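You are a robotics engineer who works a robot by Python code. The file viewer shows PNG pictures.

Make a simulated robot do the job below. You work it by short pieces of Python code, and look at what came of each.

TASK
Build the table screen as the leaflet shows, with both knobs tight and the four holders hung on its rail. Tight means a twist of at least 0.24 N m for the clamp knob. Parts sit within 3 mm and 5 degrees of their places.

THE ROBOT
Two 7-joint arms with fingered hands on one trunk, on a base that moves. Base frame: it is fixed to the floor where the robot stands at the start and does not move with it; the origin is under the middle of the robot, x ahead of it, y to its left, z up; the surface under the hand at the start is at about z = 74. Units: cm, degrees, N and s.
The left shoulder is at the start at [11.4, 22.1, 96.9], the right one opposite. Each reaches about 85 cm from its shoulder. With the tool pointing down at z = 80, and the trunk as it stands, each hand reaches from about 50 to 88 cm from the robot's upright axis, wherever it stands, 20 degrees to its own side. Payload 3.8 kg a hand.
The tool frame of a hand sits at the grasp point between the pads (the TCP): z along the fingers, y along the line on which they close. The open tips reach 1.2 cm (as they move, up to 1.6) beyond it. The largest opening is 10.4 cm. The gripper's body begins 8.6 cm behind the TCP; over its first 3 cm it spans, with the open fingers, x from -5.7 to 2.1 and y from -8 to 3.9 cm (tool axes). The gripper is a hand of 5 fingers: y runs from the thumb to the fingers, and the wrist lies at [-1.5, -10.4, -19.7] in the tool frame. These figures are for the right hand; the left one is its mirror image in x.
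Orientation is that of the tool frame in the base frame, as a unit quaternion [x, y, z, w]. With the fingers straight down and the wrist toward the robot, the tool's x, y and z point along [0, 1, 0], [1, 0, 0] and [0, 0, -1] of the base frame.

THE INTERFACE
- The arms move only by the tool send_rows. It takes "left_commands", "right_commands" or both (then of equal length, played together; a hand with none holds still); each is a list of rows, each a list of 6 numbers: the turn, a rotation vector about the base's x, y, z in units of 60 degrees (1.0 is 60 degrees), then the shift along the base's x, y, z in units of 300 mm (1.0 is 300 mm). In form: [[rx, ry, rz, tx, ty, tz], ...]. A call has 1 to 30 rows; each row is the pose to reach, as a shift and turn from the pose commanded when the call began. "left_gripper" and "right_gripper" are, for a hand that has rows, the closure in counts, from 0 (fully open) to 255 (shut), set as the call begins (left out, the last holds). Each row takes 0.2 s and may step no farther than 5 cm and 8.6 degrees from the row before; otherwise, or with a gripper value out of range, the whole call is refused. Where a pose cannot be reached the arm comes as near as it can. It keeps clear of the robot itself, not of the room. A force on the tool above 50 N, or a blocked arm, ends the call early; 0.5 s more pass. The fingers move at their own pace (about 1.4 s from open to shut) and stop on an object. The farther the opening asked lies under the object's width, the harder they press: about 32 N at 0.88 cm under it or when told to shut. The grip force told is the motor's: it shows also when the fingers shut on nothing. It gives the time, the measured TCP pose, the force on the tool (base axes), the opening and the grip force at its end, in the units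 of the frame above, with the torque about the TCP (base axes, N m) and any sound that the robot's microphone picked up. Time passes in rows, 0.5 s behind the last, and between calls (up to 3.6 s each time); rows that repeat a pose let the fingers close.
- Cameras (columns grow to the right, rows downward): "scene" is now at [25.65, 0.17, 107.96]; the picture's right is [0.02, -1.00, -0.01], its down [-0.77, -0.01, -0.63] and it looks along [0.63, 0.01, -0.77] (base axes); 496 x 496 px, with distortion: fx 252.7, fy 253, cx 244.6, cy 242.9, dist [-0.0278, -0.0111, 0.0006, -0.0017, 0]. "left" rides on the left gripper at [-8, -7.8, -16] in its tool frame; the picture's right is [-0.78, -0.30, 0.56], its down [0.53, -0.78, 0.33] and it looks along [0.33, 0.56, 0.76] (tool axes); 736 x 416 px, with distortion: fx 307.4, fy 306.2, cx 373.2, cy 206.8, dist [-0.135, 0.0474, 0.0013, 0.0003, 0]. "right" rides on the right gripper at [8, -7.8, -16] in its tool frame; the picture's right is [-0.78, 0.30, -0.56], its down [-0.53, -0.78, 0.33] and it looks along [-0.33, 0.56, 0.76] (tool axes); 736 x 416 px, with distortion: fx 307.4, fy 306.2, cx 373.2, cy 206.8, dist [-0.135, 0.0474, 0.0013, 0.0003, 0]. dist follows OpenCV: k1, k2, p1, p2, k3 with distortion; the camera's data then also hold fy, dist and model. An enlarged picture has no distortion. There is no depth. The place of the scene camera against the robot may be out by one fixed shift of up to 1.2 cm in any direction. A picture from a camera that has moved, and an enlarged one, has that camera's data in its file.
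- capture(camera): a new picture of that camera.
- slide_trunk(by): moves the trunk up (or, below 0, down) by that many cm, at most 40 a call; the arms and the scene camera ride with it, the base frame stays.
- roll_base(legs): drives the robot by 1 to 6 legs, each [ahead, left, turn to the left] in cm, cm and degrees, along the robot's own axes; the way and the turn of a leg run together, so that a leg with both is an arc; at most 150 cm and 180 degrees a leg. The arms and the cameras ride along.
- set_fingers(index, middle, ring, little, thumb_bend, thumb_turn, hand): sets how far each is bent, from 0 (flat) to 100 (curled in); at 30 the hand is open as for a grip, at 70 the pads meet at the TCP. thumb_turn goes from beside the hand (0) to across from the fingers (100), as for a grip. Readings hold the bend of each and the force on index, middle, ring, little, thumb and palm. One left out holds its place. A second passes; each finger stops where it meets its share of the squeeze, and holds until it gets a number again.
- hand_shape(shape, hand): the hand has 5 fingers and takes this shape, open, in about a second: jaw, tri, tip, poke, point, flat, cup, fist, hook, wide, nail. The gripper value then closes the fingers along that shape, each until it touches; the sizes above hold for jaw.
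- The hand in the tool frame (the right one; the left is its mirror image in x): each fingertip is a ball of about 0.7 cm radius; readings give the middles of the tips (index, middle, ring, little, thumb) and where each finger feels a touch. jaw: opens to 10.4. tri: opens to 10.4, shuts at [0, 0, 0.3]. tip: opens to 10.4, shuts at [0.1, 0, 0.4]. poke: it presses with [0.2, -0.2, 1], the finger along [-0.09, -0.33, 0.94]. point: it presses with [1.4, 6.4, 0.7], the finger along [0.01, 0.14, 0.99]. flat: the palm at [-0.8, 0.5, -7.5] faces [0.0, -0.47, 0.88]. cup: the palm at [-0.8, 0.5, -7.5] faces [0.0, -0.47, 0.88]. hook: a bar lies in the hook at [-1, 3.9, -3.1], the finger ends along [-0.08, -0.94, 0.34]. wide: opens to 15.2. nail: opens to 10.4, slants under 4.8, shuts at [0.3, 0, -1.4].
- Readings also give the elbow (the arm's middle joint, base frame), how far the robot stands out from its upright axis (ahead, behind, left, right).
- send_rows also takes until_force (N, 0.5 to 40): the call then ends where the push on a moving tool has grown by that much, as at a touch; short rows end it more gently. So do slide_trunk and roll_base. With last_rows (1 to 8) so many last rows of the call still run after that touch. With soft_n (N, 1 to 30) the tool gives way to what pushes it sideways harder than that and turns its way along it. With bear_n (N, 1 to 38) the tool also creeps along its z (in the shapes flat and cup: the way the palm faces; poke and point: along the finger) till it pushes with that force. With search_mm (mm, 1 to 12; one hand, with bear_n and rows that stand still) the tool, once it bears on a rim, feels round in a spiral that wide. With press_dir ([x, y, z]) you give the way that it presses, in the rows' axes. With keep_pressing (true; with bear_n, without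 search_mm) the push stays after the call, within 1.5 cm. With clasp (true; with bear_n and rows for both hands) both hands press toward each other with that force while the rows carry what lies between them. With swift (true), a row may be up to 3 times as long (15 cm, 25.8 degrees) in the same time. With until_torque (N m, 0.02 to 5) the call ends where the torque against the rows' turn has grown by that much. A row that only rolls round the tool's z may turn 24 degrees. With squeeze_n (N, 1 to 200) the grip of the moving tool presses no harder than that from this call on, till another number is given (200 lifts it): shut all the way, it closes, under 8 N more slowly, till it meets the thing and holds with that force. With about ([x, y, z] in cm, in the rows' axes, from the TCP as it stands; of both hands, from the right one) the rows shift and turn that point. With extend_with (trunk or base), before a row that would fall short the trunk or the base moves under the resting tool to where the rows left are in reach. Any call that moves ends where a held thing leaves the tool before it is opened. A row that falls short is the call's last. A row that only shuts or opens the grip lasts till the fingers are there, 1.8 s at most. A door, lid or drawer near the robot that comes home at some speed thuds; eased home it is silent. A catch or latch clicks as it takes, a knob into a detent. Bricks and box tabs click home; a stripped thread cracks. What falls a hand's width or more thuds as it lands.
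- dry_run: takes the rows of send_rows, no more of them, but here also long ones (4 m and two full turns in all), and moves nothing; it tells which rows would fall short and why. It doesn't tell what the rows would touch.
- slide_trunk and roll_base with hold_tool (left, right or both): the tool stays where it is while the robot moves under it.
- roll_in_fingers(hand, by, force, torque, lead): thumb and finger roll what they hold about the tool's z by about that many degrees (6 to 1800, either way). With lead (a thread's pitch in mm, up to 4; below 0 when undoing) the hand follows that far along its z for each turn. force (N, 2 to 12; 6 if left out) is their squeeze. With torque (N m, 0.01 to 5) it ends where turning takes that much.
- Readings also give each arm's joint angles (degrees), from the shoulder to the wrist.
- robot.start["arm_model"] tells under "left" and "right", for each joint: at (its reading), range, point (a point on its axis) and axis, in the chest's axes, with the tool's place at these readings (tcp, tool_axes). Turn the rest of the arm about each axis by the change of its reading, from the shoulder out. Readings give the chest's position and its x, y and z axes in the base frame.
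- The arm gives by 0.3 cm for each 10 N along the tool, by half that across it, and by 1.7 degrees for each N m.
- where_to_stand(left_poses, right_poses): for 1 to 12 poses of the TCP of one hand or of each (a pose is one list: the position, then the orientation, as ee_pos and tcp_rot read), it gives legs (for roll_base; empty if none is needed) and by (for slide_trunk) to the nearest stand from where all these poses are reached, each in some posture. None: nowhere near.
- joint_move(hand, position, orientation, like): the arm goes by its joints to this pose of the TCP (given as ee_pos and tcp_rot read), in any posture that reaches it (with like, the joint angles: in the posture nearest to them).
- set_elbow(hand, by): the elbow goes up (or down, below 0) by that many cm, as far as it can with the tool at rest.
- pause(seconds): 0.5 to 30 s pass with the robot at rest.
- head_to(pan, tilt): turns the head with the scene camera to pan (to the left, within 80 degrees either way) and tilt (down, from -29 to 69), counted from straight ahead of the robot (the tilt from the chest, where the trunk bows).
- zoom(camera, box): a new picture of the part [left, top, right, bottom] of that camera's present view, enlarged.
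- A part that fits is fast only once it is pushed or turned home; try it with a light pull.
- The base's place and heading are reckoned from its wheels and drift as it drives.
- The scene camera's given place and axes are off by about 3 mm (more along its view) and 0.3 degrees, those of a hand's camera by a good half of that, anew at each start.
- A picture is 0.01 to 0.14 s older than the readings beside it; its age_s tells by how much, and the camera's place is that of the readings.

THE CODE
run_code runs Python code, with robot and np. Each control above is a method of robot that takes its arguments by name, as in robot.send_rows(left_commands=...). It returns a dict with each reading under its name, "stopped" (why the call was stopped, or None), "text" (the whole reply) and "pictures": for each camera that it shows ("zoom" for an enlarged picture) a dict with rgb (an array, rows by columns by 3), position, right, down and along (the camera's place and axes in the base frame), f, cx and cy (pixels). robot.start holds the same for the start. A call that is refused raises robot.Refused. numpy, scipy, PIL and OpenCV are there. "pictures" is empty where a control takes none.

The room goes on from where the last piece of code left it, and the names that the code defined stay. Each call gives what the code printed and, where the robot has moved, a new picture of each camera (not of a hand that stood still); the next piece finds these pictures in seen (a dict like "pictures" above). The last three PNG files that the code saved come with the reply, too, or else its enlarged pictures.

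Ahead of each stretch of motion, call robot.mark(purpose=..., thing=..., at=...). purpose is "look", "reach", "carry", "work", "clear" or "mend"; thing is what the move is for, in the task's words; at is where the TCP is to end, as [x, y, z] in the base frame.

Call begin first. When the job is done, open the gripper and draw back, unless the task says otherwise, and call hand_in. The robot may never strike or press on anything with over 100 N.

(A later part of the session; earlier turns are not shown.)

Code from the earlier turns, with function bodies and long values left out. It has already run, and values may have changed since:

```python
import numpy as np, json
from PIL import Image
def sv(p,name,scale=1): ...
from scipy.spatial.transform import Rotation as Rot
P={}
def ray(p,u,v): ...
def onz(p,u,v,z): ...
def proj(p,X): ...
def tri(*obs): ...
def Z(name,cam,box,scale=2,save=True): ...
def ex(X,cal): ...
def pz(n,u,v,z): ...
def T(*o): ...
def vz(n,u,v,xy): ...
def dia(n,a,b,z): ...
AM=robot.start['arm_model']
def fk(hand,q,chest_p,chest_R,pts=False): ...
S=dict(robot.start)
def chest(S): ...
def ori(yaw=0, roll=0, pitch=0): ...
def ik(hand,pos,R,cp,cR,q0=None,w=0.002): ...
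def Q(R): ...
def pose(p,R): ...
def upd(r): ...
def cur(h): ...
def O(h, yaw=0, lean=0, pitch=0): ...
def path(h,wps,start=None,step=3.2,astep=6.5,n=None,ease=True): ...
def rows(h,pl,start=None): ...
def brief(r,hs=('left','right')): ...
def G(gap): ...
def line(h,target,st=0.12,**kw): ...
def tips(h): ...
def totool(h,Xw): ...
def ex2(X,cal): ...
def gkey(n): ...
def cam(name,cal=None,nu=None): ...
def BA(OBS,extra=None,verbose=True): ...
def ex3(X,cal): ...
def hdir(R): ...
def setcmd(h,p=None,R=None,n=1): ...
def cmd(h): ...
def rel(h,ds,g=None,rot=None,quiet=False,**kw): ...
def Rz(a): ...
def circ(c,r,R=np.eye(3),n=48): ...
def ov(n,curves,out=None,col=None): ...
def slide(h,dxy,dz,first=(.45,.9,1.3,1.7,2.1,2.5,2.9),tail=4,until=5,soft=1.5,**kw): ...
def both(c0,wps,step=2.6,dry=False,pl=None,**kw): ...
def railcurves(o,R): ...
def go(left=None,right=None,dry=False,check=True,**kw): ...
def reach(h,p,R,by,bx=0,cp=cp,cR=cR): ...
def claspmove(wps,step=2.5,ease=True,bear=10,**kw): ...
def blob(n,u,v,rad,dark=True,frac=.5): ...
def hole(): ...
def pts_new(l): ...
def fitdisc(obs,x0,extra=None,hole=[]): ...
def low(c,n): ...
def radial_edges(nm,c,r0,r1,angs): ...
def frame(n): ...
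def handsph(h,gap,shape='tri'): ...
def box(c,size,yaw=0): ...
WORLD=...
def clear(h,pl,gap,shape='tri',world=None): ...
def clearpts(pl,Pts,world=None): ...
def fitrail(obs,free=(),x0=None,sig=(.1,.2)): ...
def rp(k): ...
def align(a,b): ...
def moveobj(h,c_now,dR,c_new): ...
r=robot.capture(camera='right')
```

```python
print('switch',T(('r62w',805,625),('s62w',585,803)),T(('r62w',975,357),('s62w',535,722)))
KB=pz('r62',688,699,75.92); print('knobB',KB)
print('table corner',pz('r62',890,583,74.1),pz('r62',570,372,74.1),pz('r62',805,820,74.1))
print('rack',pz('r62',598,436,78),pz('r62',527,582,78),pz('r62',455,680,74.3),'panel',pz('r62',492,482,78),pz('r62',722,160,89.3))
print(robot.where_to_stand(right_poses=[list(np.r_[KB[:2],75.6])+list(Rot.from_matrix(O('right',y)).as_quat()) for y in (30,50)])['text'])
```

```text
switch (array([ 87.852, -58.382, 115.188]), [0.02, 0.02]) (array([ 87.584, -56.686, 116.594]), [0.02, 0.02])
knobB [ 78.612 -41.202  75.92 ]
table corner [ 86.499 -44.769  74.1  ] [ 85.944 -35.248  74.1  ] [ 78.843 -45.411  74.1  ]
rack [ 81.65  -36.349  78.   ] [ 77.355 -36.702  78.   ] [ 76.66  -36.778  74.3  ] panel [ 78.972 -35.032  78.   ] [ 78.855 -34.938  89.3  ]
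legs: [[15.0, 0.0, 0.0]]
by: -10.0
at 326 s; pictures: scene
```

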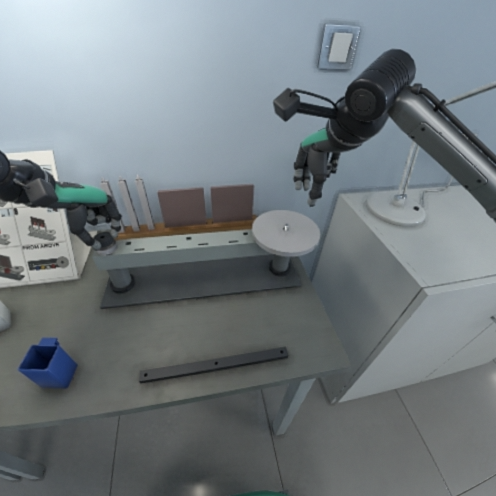

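```python
print(robot.start['chest position'],robot.start['chest axes'],robot.start['trunk travel left (down, up)'], S['trunk travel left (down, up)'],S['chest position'])
WORLD.pop('stud2',None)
WORLD['disc']=box([61.72,-39.64,87.27],[15,15,1.2]); 
WORLD['wall']=box([92.4,-41,100],[10,200,100],3.5)
WORLD['rack']=box([78.3,-16.4,76.05],[4.4,40.4,3.9],3.6)
WORLD['pan2']=box([78.9,-29.2,83.7],[0.8,11.6,11.6],3.6)
WORLD['pan1']=box([78.05,-15.7,83.7],[0.8,11.6,11.6],3.6)
WORLD['cab']=box([68,-85,60],[44,41,44.4])
def disc_clear(h,p,R,gap,shape='tip'):
    C,rad=handsph(h,gap,shape); W=p+C@R.T
    q=np.c_[np.linalg.norm(W[:,:2]-[61.72,-39.64],axis=1)-7.5,np.abs(W[:,2]-87.27)-.6]
    d=np.linalg.norm(np.maximum(q,0),axis=1)+np.minimum(q.max(1),0)-rad
    return round(float(d.min()),1),int(d.argmin())
cp0=np.array(robot.start['chest position']); cR0=np.array(robot.start['chest axes']).T
def chest_at(bx,by,hd): return np.array([bx,by,0])+Rz(hd)@cp0, Rz(hd)@cR0
W2={k:v for k,v in WORLD.items() if k not in('disc','table')}
for yaw in (0,15,30,45,60,75):
  for lean in (0,10):
    R=O('right',yaw,lean); p=np.r_[KB[:2],75.6]
    out=[]
    for bx in (0.3,5,10):
        q,e,ea=ik('right',p,R,*chest_at(bx,-22.66,1.0),q0=S['right_joint angles'])
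        out.append((round(e,1),int(q[3])))
    print(yaw,lean,'disc',disc_clear('right',p,R,4.6),clear('right',[(p,R)],4.6,'tip',W2),out)
```

```text
[7.64, -0.01, 98.4] [[0.9295, 0.0, -0.3689], [0.0, 1.0, 0.0], [0.3689, 0.0, 0.9295]] [-7.5, 38.1] [-18.0, 27.7] [2.9, -22.39, 110.44]
0 0 disc (-0.7, 20) {'rack': (3.3, 7)} [(np.float64(0.0), 62), (np.float64(0.0), 79), (np.float64(0.0), 94)]
0 10 disc (-0.1, 20) {'rack': (3.6, 7)} [(np.float64(0.0), 61), (np.float64(0.0), 79), (np.float64(0.0), 94)]
15 0 disc (0.3, 20) {'rack': (2.4, 7), 'pan2': (3.6, 5)} [(np.float64(0.0), 58), (np.float64(0.0), 77), (np.float64(0.0), 92)]
15 10 disc (1.8, 20) {'rack': (2.6, 7)} [(np.float64(0.0), 53), (np.float64(0.0), 73), (np.float64(0.0), 89)]
30 0 disc (1.9, 20) {'rail': (3.9, 22), 'rack': (1.6, 7), 'pan2': (3.2, 5)} [(np.float64(0.0), 51), (np.float64(0.0), 71), (np.float64(0.0), 88)]
30 10 disc (3.5, 22) {'wall': (3.8, 10), 'rack': (1.8, 7), 'pan2': (3.7, 7)} [(np.float64(0.0), 39), (np.float64(0.0), 64), (np.float64(0.0), 81)]
45 0 disc (2.2, 22) {'rail': (3.8, 22), 'wall': (3.7, 11), 'rack': (0.9, 7), 'pan2': (2.3, 6)} [(np.float64(0.0), 38), (np.float64(0.0), 63), (np.float64(0.0), 81)]
45 10 disc (3.5, 22) {'wall': (2.8, 11), 'rack': (1.1, 7), 'pan2': (2.9, 7)} [(np.float64(0.3), 11), (np.float64(0.0), 51), (np.float64(0.0), 72)]
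60 0 disc (2.2, 22) {'wall': (3.2, 11), 'rack': (0.4, 7), 'pan2': (1.8, 6)} [(np.float64(0.3), 11), (np.float64(0.0), 51), (np.float64(0.0), 73)]
60 10 disc (4.0, 22) {'wall': (2.0, 11), 'rack': (0.5, 7), 'pan2': (2.2, 6)} [(np.float64(1.5), 11), (np.float64(0.0), 29), (np.float64(0.0), 60)]
75 0 disc (2.8, 22) {'wall': (2.9, 11), 'rack': (0.1, 7), 'pan2': (1.5, 6)} [(np.float64(1.3), 11), (np.float64(0.0), 33), (np.float64(0.0), 62)]
75 10 disc (5.3, 22) {'wall': (1.5, 11), 'rack': (0.2, 7), 'pan2': (1.7, 6)} [(np.float64(2.6), 11), (np.float64(0.8), 11), (np.float64(0.0), 45)]
at 326 s; pictures: none, as the robot has not moved
```

```python
cp1,cR1=chest(S); BX=np.array(S['robot x, y, heading'])
def chest_t(t,bx=None):
    bx=BX if bx is None else bx
    l1=Rz(-BX[2])@(cp1-[BX[0],BX[1],0]); a0=np.degrees(np.arcsin(cR0[0,2])); a1=np.degrees(np.arcsin((Rz(-BX[2])@cR1)[0,2]))
    s=t/10.5; a=a0+(a1-a0)*s
    return np.array([bx[0],bx[1],0])+Rz(bx[2])@(cp0+(l1-cp0)*s), Rz(bx[2])@Rot.from_euler('y',a,degrees=True).as_matrix()
print(np.array(AM['left']['range']).T)
def tst(h,p,R,ts=(0,5,10.5),q0=None,bx=None):
    o=[]
    for t in ts:
        q,e,ea=ik(h,np.array(p,float),R,*chest_t(t,bx),q0=q0 or S[h+'_joint angles']); lo,hi=np.array(AM[h]['range']).T
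        m=np.minimum(q-lo,hi-q); o.append(f"t{t}: e{e:.1f}/{ea:.1f} m{m.min():.0f}(j{m.argmin()})")
    print(h,np.round(p,1),' | '.join(o))
qL=[127.9,49.0,-122.0,104.4,68.6,-55.9,68.1]
for p in ([77,-6.2,98.5],[77,1.7,92.2],[77,1.7,97],[72,0,104.5],[61.2,-5.7,104.5],[61.2,-5.7,100.8],[62.2,-30.6,104.5],[62.2,-30.6,100.8]):
    tst('left',p,O('left',2.4),q0=qL)
for p,y in (([78.6,-41.2,96],30),([78.6,-41.2,75.6],30),([61.7,-39.6,92],30),([61.7,-39.6,89.5],30),([61.7,-39.6,89.5],-30),([78.9,-29.2,88.5],2.4),([78,-15.7,88.5],2.4),([61.9,-24.4,113],2.4),([61.4,-12,113],2.4),([61.4,-12,97.5],2.4)):
    tst('right',p,O('right',y))
```

```text
[[ -66.  -23. -147.    2. -164. -115. -172.]
 [ 170.  147.  147.  144.  164.  115.  172.]]
left [77.  -6.2 98.5] t0: e0.0/0.0 m33(j0) | t5: e0.0/0.0 m40(j1) | t10.5: e0.0/0.0 m33(j3)
left [77.   1.7 92.2] t0: e0.0/0.0 m36(j0) | t5: e0.0/0.0 m41(j2) | t10.5: e0.0/0.0 m39(j3)
left [77.   1.7 97. ] t0: e0.0/0.0 m33(j0) | t5: e0.0/0.0 m43(j2) | t10.5: e0.0/0.0 m36(j3)
left [ 72.    0.  104.5] t0: e0.0/0.0 m25(j0) | t5: e0.0/0.0 m34(j0) | t10.5: e0.0/0.0 m40(j2)
left [ 61.2  -5.7 104.5] t0: e0.0/0.0 m16(j0) | t5: e0.0/0.0 m24(j0) | t10.5: e0.0/0.0 m34(j0)
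left [ 61.2  -5.7 100.8] t0: e0.0/0.0 m17(j0) | t5: e0.0/0.0 m26(j0) | t10.5: e0.0/0.0 m33(j2)
left [ 62.2 -30.6 104.5] t0: e0.0/0.0 m20(j0) | t5: e0.0/0.0 m24(j1) | t10.5: e0.0/0.0 m23(j1)
left [ 62.2 -30.6 100.8] t0: e0.0/0.0 m23(j0) | t5: e0.0/0.0 m25(j1) | t10.5: e0.0/0.0 m24(j1)
right [ 78.6 -41.2  96. ] t0: e0.0/0.0 m30(j3) | t5: e0.0/0.0 m21(j3) | t10.5: e0.5/2.0 m9(j3)
right [ 78.6 -41.2  75.6] t0: e0.0/0.0 m47(j5) | t5: e0.0/0.0 m31(j3) | t10.5: e1.2/4.2 m9(j3)
right [ 61.7 -39.6  92. ] t0: e0.0/0.0 m22(j5) | t5: e0.0/0.0 m30(j5) | t10.5: e0.0/0.0 m40(j5)
right [ 61.7 -39.6  89.5] t0: e0.0/0.0 m25(j5) | t5: e0.0/0.0 m33(j5) | t10.5: e0.0/0.0 m43(j5)
right [ 61.7 -39.6  89.5] t0: e0.0/0.0 m0(j5) | t5: e0.0/0.0 m5(j5) | t10.5: e0.0/0.0 m15(j5)
right [ 78.9 -29.2  88.5] t0: e0.0/0.0 m31(j1) | t5: e0.0/0.0 m28(j1) | t10.5: e0.2/0.9 m9(j3)
right [ 78.  -15.7  88.5] t0: e0.2/0.8 m4(j1) | t5: e0.7/2.9 m4(j1) | t10.5: e1.8/6.3 m5(j1)
right [ 61.9 -24.4 113. ] t0: e0.0/0.0 m2(j5) | t5: e0.0/0.0 m6(j5) | t10.5: e0.0/0.0 m12(j5)
right [ 61.4 -12.  113. ] t0: e0.0/0.0 m7(j1) | t5: e0.0/0.0 m12(j1) | t10.5: e0.0/0.0 m15(j1)
right [ 61.4 -12.   97.5] t0: e0.0/0.0 m9(j5) | t5: e0.0/0.0 m15(j5) | t10.5: e0.0/0.0 m22(j5)
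at 326 s; pictures: none, as the robot has not moved
```

```python
robot.mark(purpose='clear',thing='left clamp knob',at=[73,-5.5,104.5])
p,R=cur('left'); setcmd('left')
r=rel('left',[[0.1,0.1,0],[0.15,0.15,0.1],[0.15,0.15,1.2]],g=G(4.8),quiet=True)
p,R=cmd('left')
r=go(left=[(p+[0.5,0,3.5],O('left',-34)),(np.array([73,-5.5,104.5]),O('left',2.4))],right=[(np.array([73,-42.5,99.]),O('right',20))])
robot.mark(purpose='reach',thing='second clamp knob',at=[78.6,-41.2,75.6])
r=upd(robot.hand_shape(shape='tip',hand='right'))
r=upd(robot.slide_trunk(by=-6)); brief(r); print(S['trunk travel left (down, up)'],S['right_fingertips'])
setcmd('left'); setcmd('right')
```

```text
t 329.0 stopped: None
  left [73.15, -5.62, 104.43] F [0.2, -0.4, -0.6] M [0.0, 0.01, -0.03] gap 4.8 gf 0.0 ff [0.0, 0.1, 0.0, 0.1, 0.0, 0.0]
  right [72.9, -42.35, 98.8] F [0.4, -1.2, 0.1] M [-0.04, 0.0, 0.02] gap 4.32 gf 0.0 ff [0.1, 0.0, 0.0, 0.0, 0.1, 0.1]
   > left joints allow a turn about the tool's z of: [40.0, -50.0]
   > right joints allow a turn about the tool's z of: [80.0, -30.0]
  err left [ 0.15 -0.12 -0.07] 0.85 q [127.0, 21.3, -112.7, 53.3, 97.2, -61.9, 33.2]
  err right [-0.1   0.15 -0.2 ] 0.25 q [91.2, 27.9, -47.9, 57.8, 59.9, -77.7, 0.7]
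t 331.2 stopped: None
  left [73.22, -5.38, 98.76] F [0.8, -0.4, -0.4] M [0.05, -0.01, -0.01] gap 4.8 gf 0.1 ff [0.1, 0.0, 0.0, 0.0, 0.0, 0.2]
  right [73.04, -42.44, 93.3] F [-0.2, 0.4, 0.4] M [-0.01, 0.01, 0.03] gap 10.16 gf 0.0 ff [0.0, 0.0, 0.0, 0.0, 0.0, 0.0]
[-12.0, 33.7] [[0.06, 5.65, 0.36], [-0.96, -0.39, -4.74], [-2.53, -0.72, -5.57], [-3.65, -0.89, -6.05], [0.0, -5.92, 0.27]]
at 331 s; pictures: scene, right, left
```

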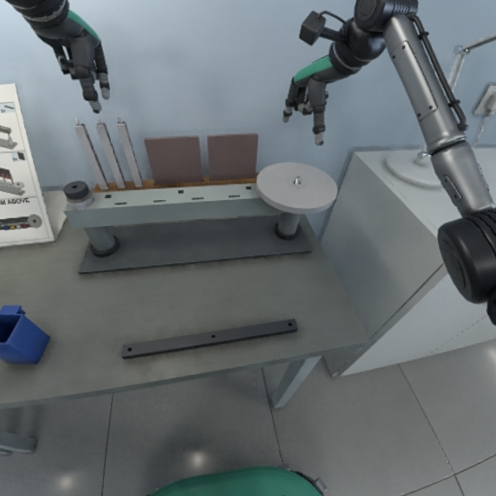

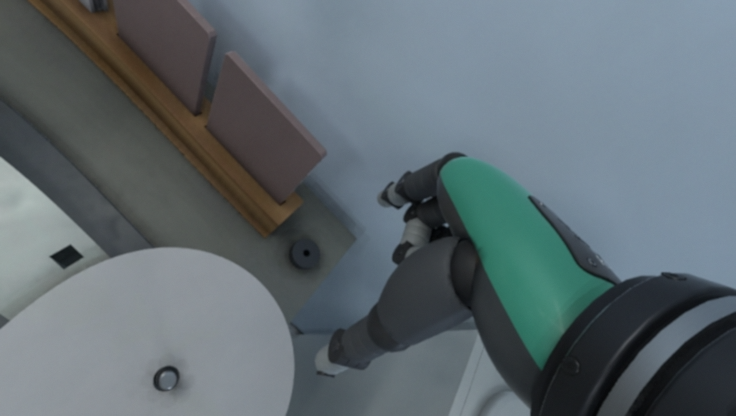

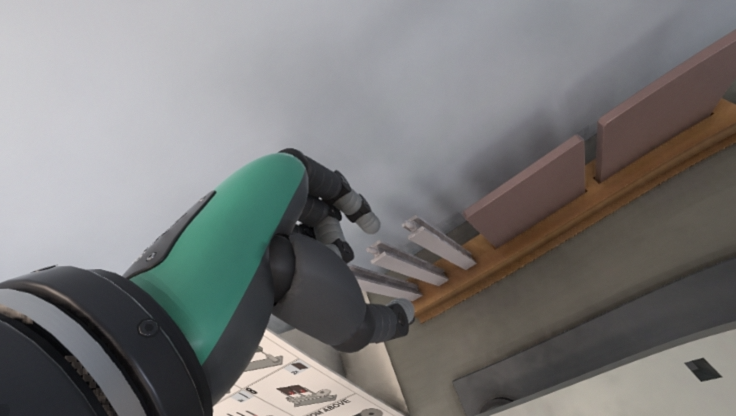

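```python
print(S['right_elbow'],S['right_joint angles'])
Z('r63','right',[270,220,340,290],save=False)
im=P['r63']['rgb']; uv=proj(cam('r63'),[KB])[0]; print(uv)
ov('r63',[circ(KB,1.75),circ(KB,.4)])
wp=[(np.array([77.2,-41.8,88.]),O('right',30,4)),(np.array([78.6,-41.25,79.0]),O('right',32,0))]
pl=path('right',wp); print(clear('right',pl,4.6,'tip',W2),min(disc_clear('right',p,R,7) for p,R in pl[:4]),min(disc_clear('right',p,R,4.6) for p,R in pl))
go(right=wp+[(np.array([78.6,-41.25,75.6]),O('right',32,0))],dry=True);
```

```text
[36.7, -54.2, 95.45] [86.5, 23.3, -27.4, 67.5, 44.4, -88.8, -1.2]
[736.733 395.19 ]
{'rack': (2.5, 8), 'pan2': (3.1, 6)} (3.5, 4) (4.0, 20)
9 ['every row is in reach']
at 331 s; pictures: scene, r63_o.png
```

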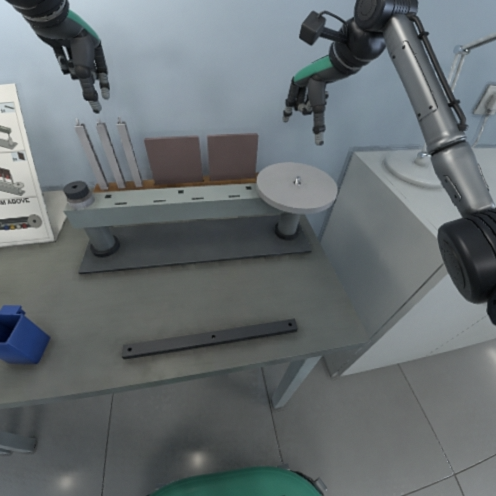

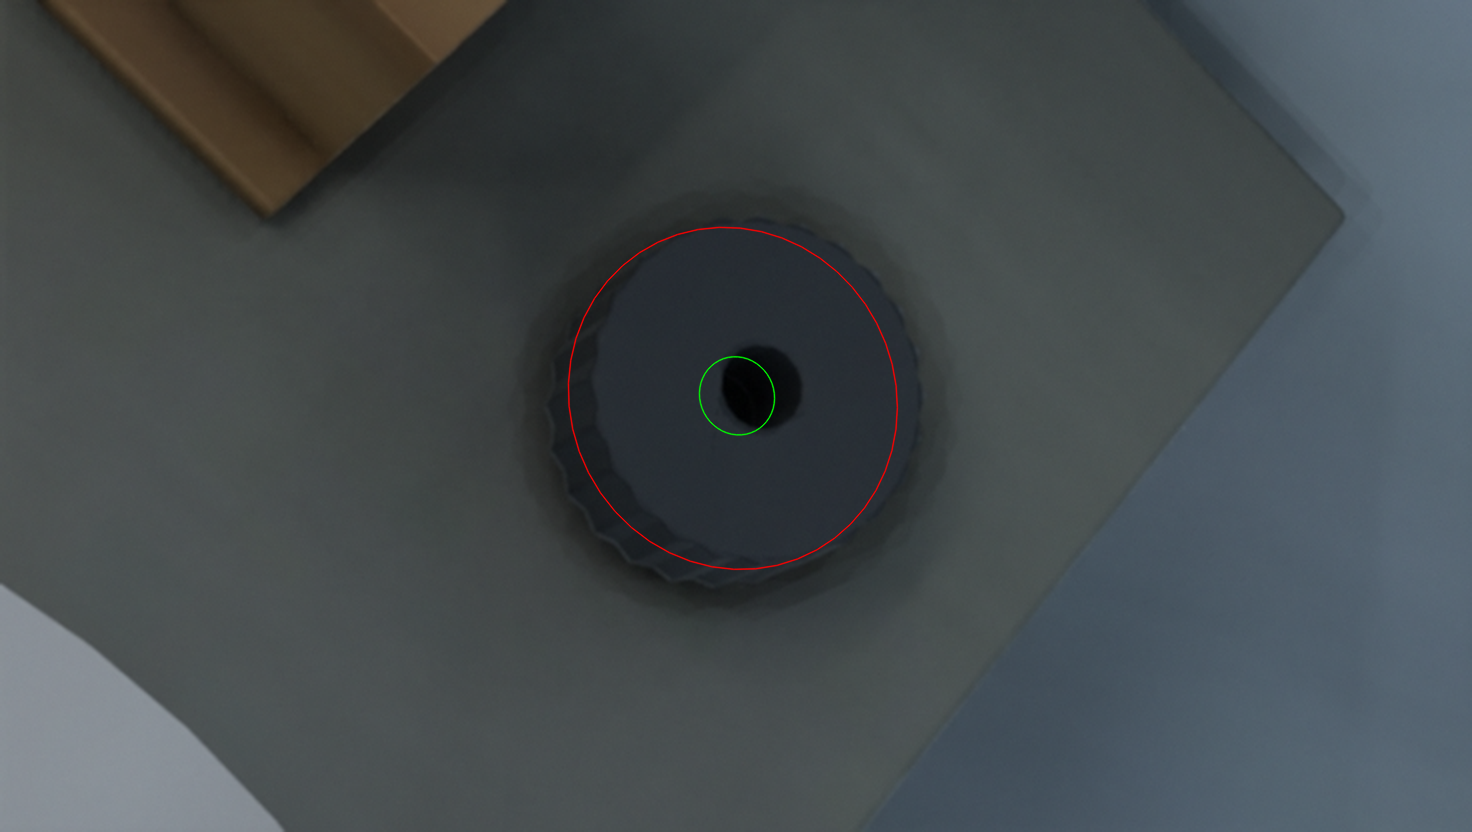

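```python
KB=pz('r63',762,388,75.92); print(KB)
wp=[(np.array([77.3,-42.0,88.]),O('right',30,4)),(np.r_[KB[:2],80.0],O('right',33,0))]
r=go(right=wp,rg=G(4.6),squeeze_n=7); print(S['right_elbow'],S['right_fingertips'])
Z('r64','right',[290,220,390,320],save=False); ov('r64',[circ(KB,1.75),circ(KB,.4)])
```

```text
[ 78.867 -41.326  75.92 ]
t 333.1 stopped: None
  right [78.72, -41.28, 79.77] F [-0.9, -0.3, 0.8] M [0.01, -0.01, 0.02] gap 4.55 gf 0.0 ff [0.0, 0.0, 0.0, 0.0, 0.0, 0.0]
   > right joints allow a turn about the tool's z of: [80.0, 0.0]
  err right [-0.147  0.046 -0.23 ] 0.43 q [89.3, 12.6, -27.8, 31.7, 48.6, -68.0, -30.6]
[38.13, -49.05, 96.24] [[0.02, 2.99, 0.36], [-0.96, -0.39, -4.74], [-2.55, -0.76, -5.49], [-3.6, -0.82, -6.19], [-0.05, -3.12, 0.34]]
at 333 s; pictures: scene, right, r64_o.png
```

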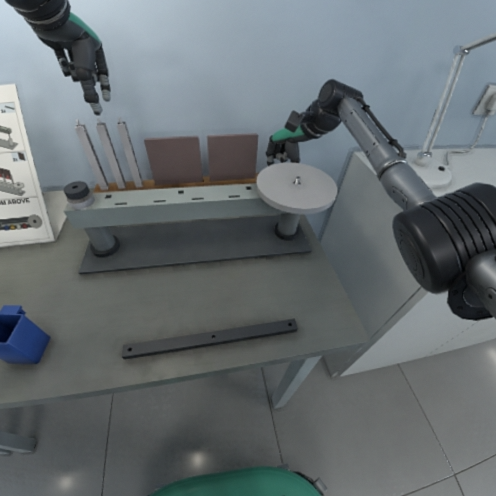

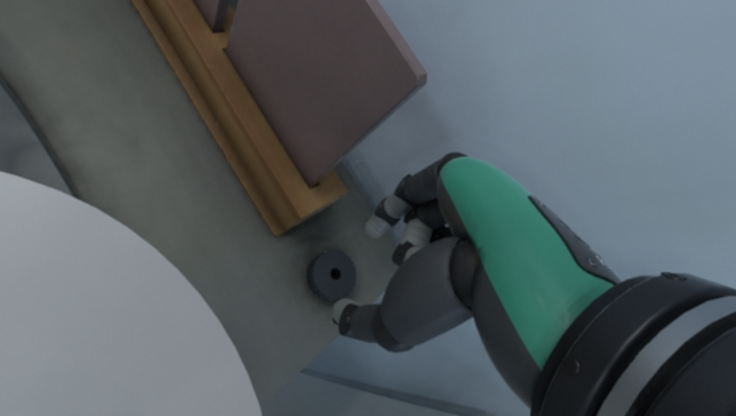

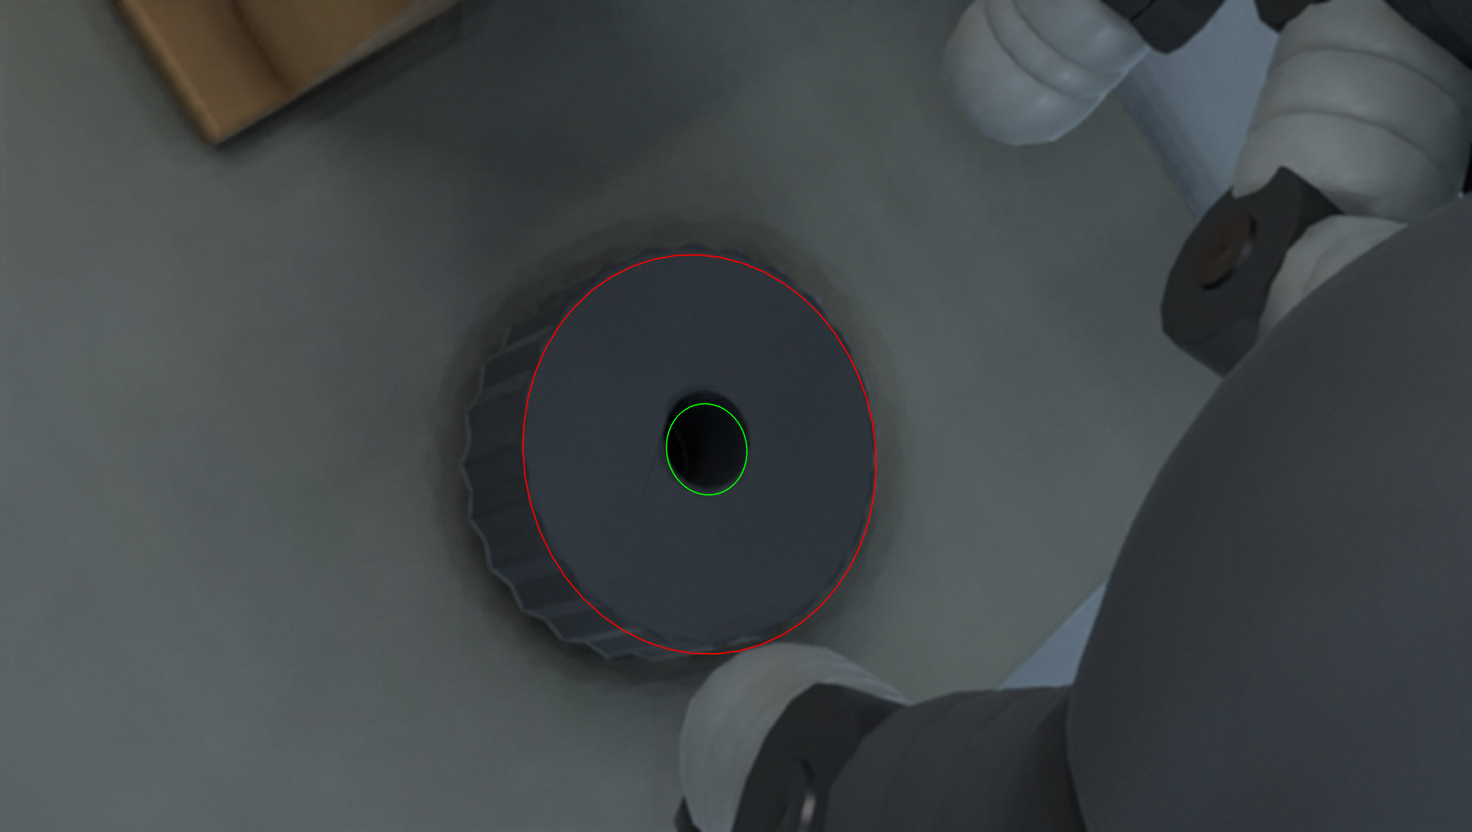

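```python
KB=pz('r64',705,441,75.92); print(KB)
p,R=cur('right'); d=np.r_[KB[:2],75.68]-p+R@np.array([0,0.05,0])
r=rel('right',[d*s for s in (.2,.5,.75,.92,1)],until_force=6)
if not r['stopped']:
    r=rel('right',[[0,0,0]]*2,g=255,squeeze_n=7)
    print(S['right_fingertips'],tips('right')[[0,4]],S['right_elbow'])
Z('r65','right',[310,210,410,310])
```

```text
[ 78.89  -41.262  75.92 ]
t 335.3 stopped: None
  right [79.14, -41.18, 75.47] F [0.9, -0.3, -0.4] M [0.01, -0.02, 0.02] gap 4.56 gf 0.0 ff [0.0, 0.1, 0.0, 0.0, 0.0, 0.0]
   > right joints allow a turn about the tool's z of: [80.0, 0.0]
t 336.6 stopped: None
  right [79.16, -41.19, 75.48] F [-1.1, 0.3, 0.2] M [-0.02, -0.01, -0.04] gap 3.15 gf 5.7 ff [5.1, 0.1, 0.1, 0.1, 5.0, 0.1]
   > left_mean force: [-0.1, -0.02, -0.16]
   > right_mean force: [-0.16, 0.15, 0.11]
   > right_touch: [[0.05, 1.74, 0.5], -, -, -, [0.18, -1.8, 0.28]]
   > right joints allow a turn about the tool's z of: [80.0, 0.0]
[[0.01, 2.3, 0.44], [-0.87, -0.48, -5.27], [-2.48, -0.71, -5.91], [-3.62, -0.77, -6.62], [0.01, -2.41, 0.32]] [[ 81.086 -39.938  75.024]
 [ 77.126 -42.487  75.177]] [38.3, -47.58, 96.41]
at 337 s; pictures: scene, right, r65.png
```

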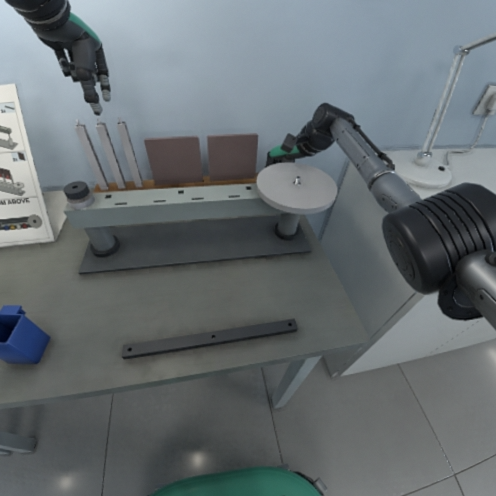

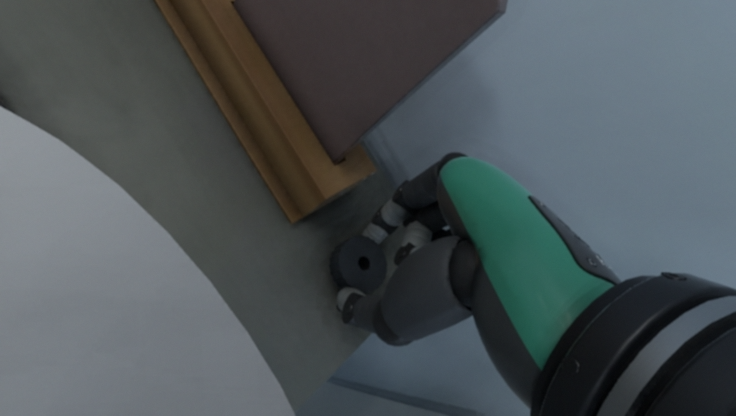

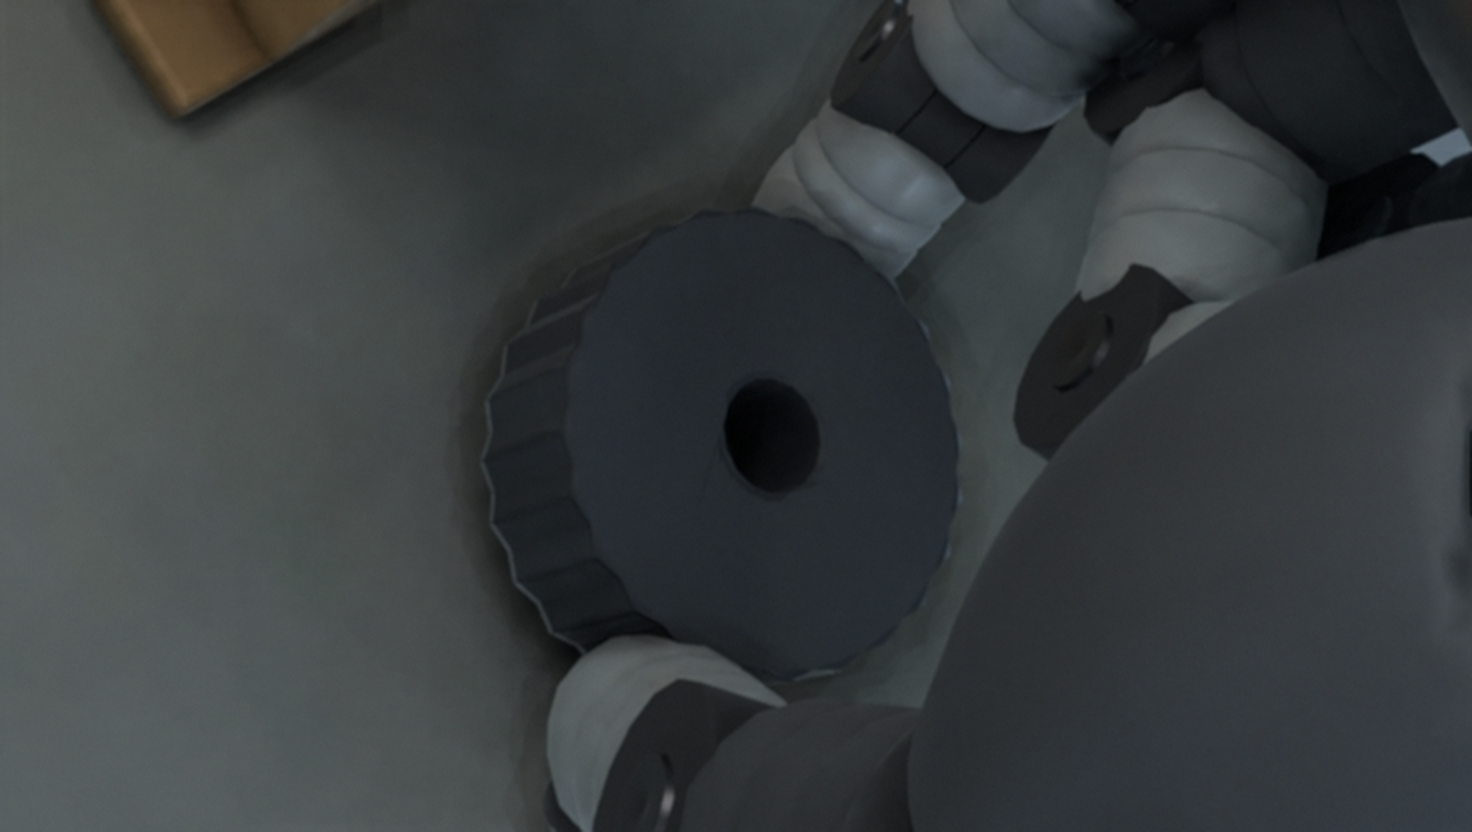

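```python
kin=totool('right',pz('r65',772,435,75.92)); print('knob top in tool',kin)
ST2=np.array([61.72,-39.64])
robot.mark(purpose='carry',thing='second clamp knob',at=[61.7,-39.6,90.3])
p,R=cmd('right')
wp=[(p+[0,0,3],O('right',33)),(np.array([78.0,-41.6,86.]),O('right',33)),(np.array([73.5,-41.2,93.2]),O('right',34)),(np.array([65.5,-40.1,93.6]),O('right',35)),(np.r_[ST2,92.2],O('right',35))]
pl=path('right',wp); print(clear('right',pl,3.2,'tip',W2),min(disc_clear('right',p,R,3.2) for p,R in pl))
r=go(right=wp,step=2.4)
Z('r66','right',[310,210,410,310]); Z('s66','scene',[265,135,335,205])
```

```text
knob top in tool [ 0.033 -0.118 -0.439]
{'wall': (3.6, 12), 'rack': (1.8, 7), 'pan2': (3.1, 5)} (3.2, 20)
t 340.1 stopped: None
  right [61.83, -39.64, 91.92] F [1.1, -0.2, 0.3] M [-0.04, -0.01, 0.04] gap 2.95 gf 3.1 ff [3.7, 0.1, 0.0, 0.0, 3.6, 0.1]
   > right_touch: [[0.08, 1.68, 0.41], -, -, -, [0.22, -1.76, 0.24]]
   > right joints allow a turn about the tool's z of: [160.0, -90.0]
  err right [ 0.11  0.   -0.28] 0.51 q [70.7, 30.8, -20.9, 98.3, 54.8, -98.6, -1.3]
at 340 s; pictures: scene, right, r66.png, s66.png
```

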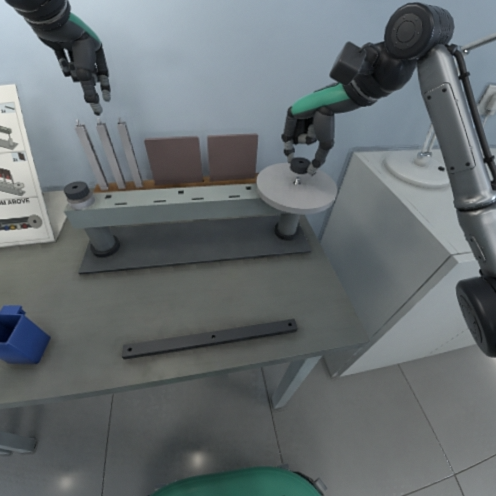

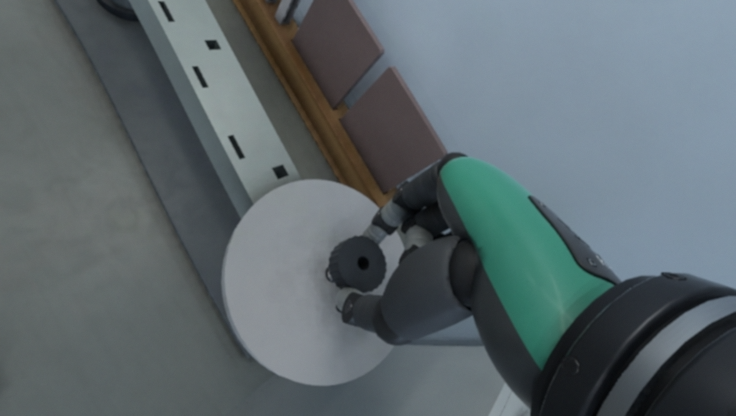

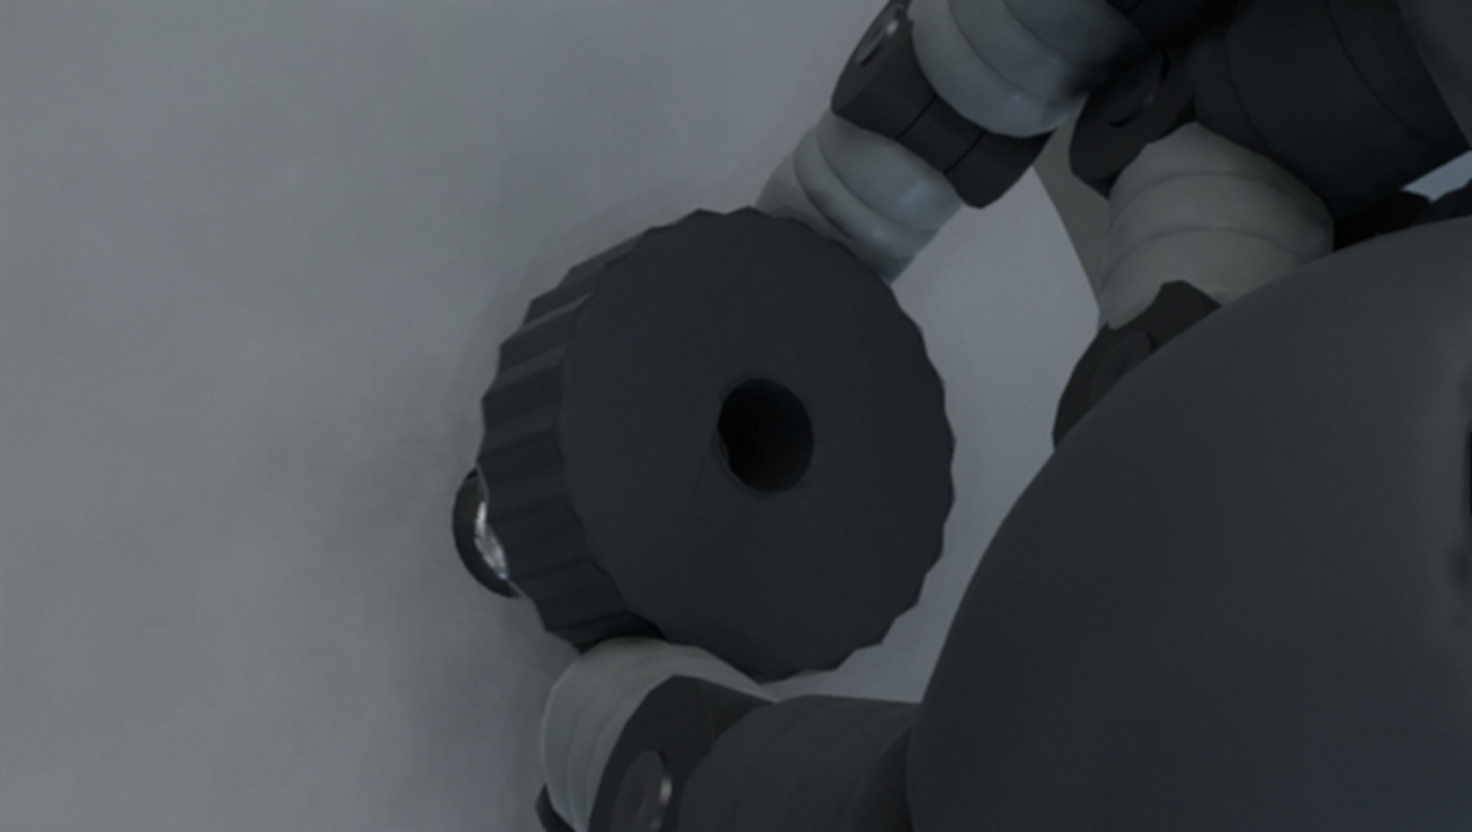

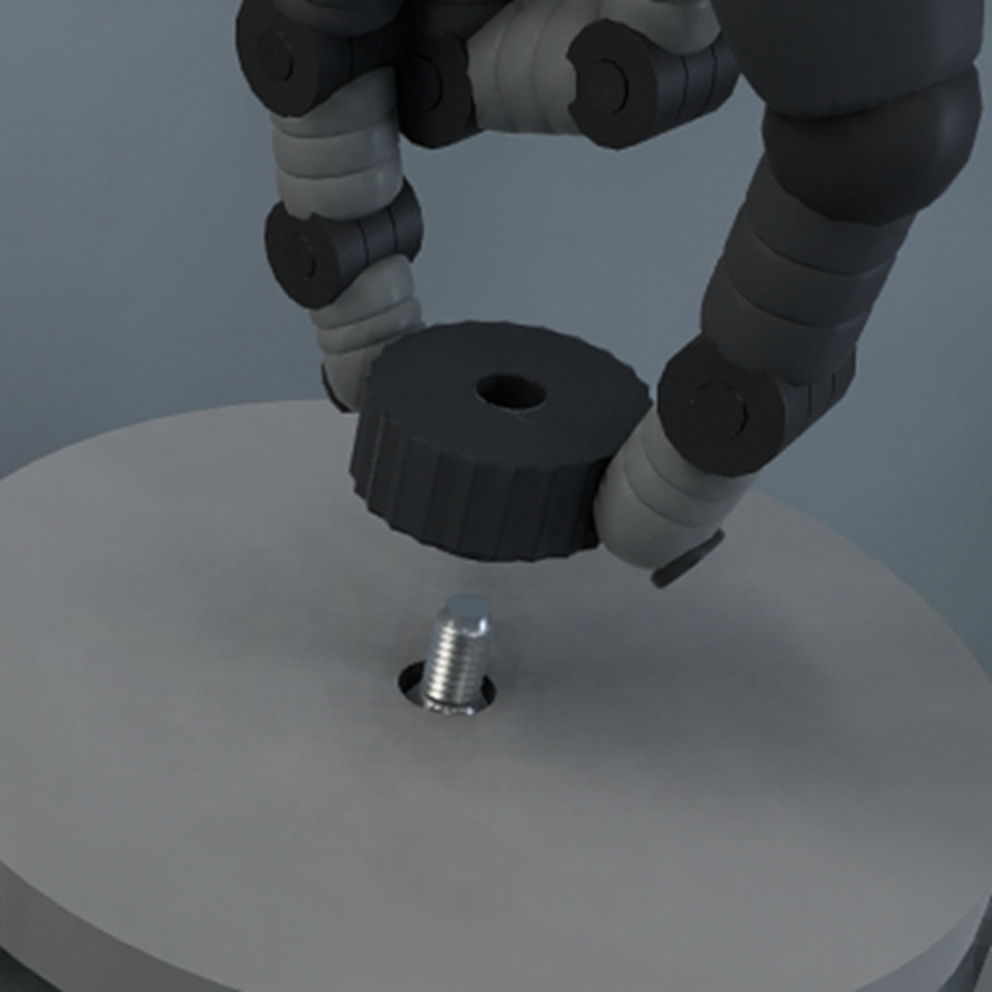

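```python
kt=T(('r66',765,434),('s66',511,392)); print('knob top',kt, 'tool',totool('right',kt[0]))
print('stud top by scene',pz('s66',468,604,89.0),'hole',pz('s66',447,687,87.86))
Z('r66d','right',[210,165,430,395],save=False)
c=pz('s66',447,687,87.86)
ov('r66',[circ(c,.6),circ(kt[0],1.75),circ(kt[0]-[0,0,1.4],1.75)]); ov('r66d',[circ(c,7.475)]); ov('s66',[circ(c,.6),circ(np.r_[c[:2],89.0],.3),circ(kt[0],1.75),circ(kt[0]-[0,0,1.4],1.75)])
```

```text
knob top (array([ 61.591, -39.504,  92.167]), [0.01, 0.01]) tool [ 0.247 -0.121 -0.247]
stud top by scene [ 61.819 -39.656  89.   ] hole [ 61.625 -39.544  87.86 ]
at 340 s; pictures: r66_o.png, r66d_o.png, s66_o.png
```

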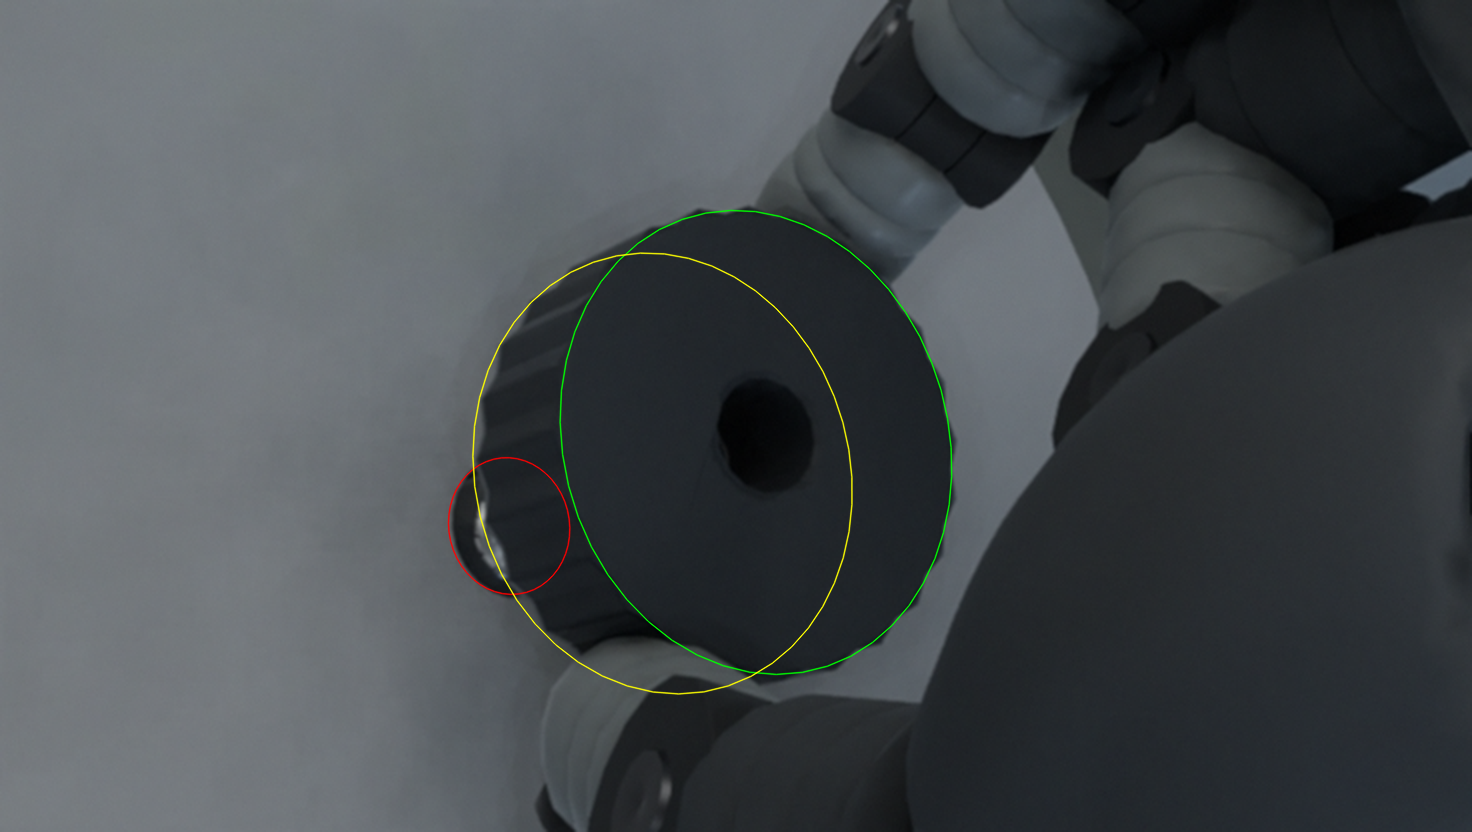

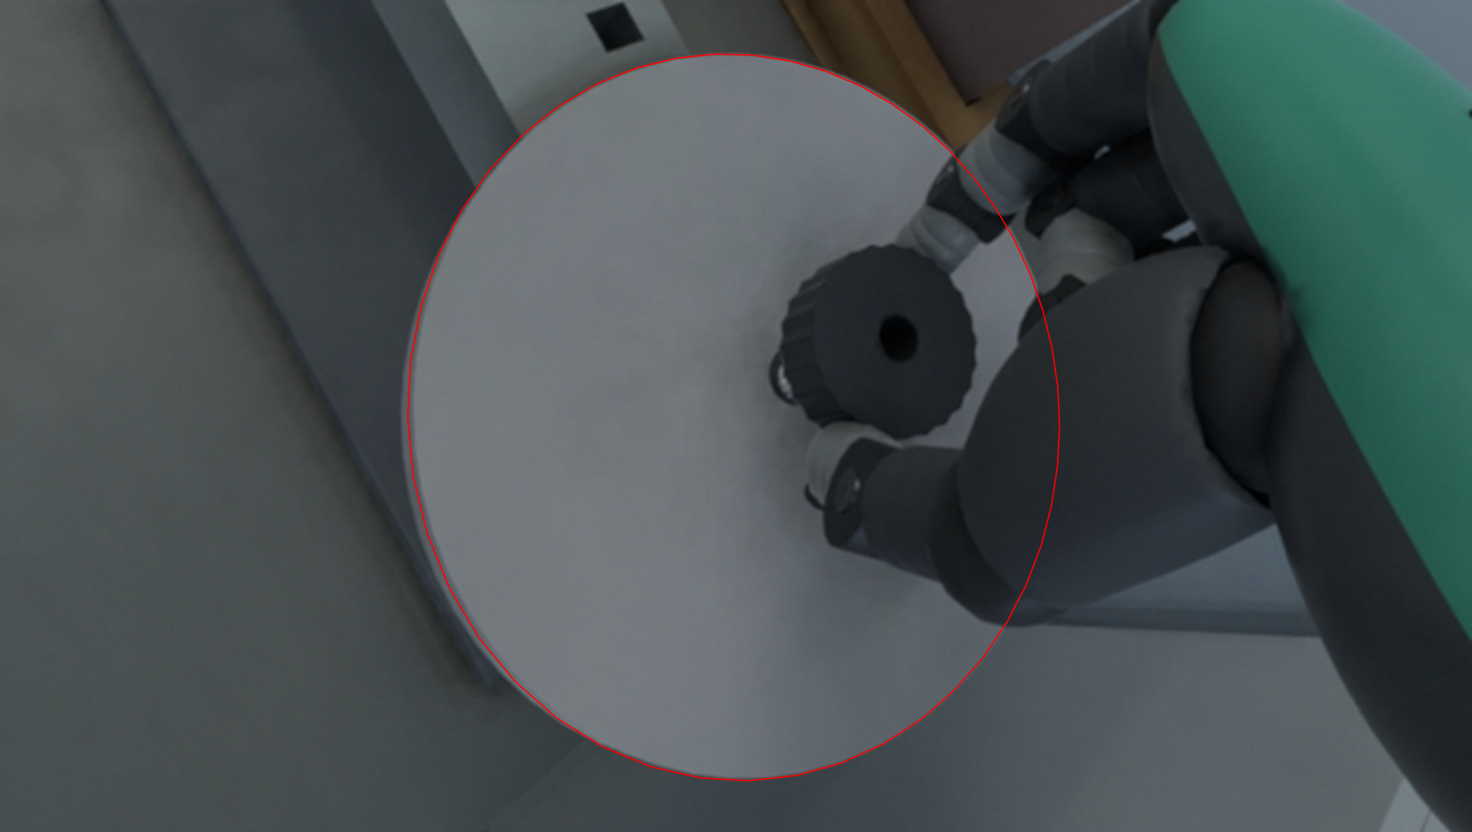

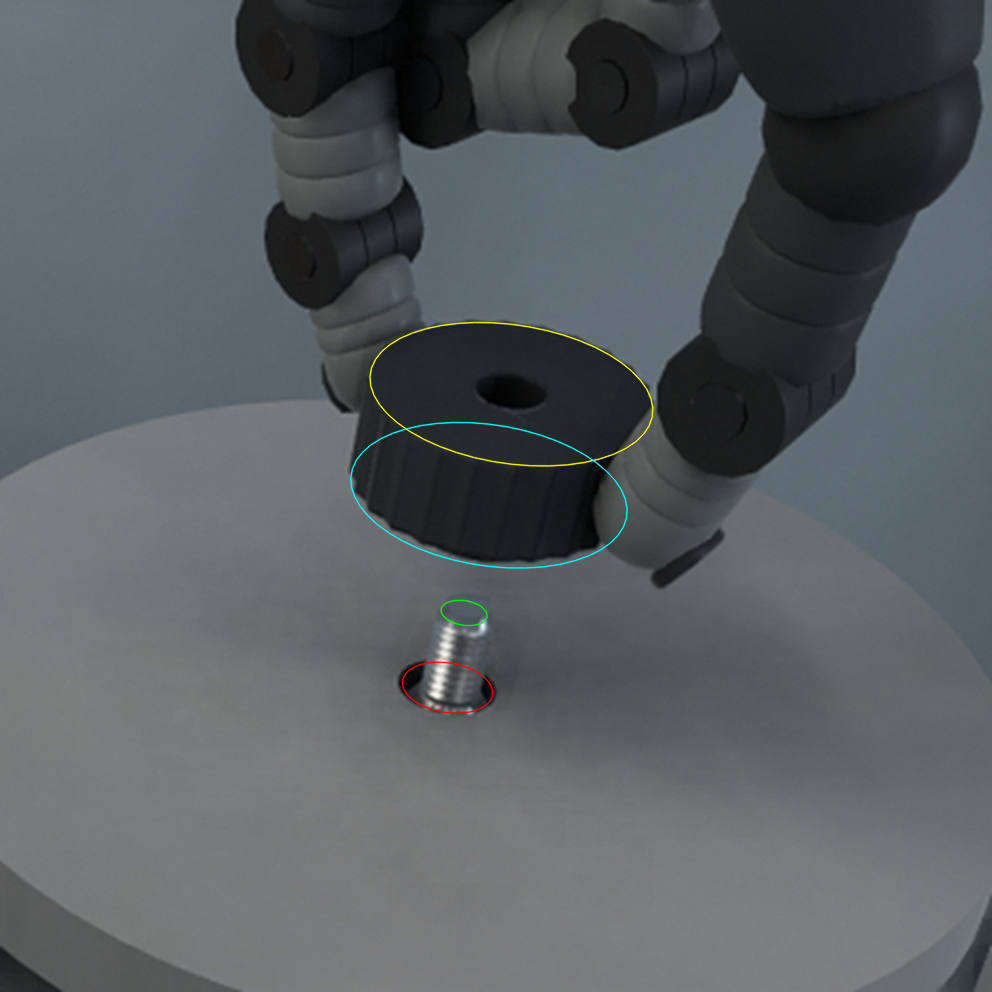

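```python
ds=[[0.04,-0.05,-0.3],[0.07,-0.09,-0.65],[0.07,-0.09,-0.95]]+[[0.07,-0.09,-0.95-0.14*i] for i in range(1,11)]
r=rel('right',ds,until_force=2.5)
Z('r67','right',[310,210,410,310]); Z('s67','scene',[265,135,335,205])
```

```text
t 343.5 stopped: stopped in row 13 (right hand): the force on the tool changed by as much as was asked; the commanded pose now lies on the row's line, as far along as the tool got
  right [61.81, -39.79, 89.82] F [0.7, -1.6, 1.5] M [0.05, 0.0, -0.01] gap 2.91 gf 4.4 ff [4.2, 0.0, 0.0, 0.0, 4.4, 0.1]
   > right_touch: [[0.16, 1.7, 0.32], -, -, -, [0.19, -1.74, 0.3]]
   > right joints allow a turn about the tool's z of: [170.0, -90.0]
   > stopped in row 13 (right hand): the force on the tool changed by as much as was asked; the commanded pose now lies on the row's line, as far along as the tool got
at 343 s; pictures: scene, right, r67.png, s67.png
```

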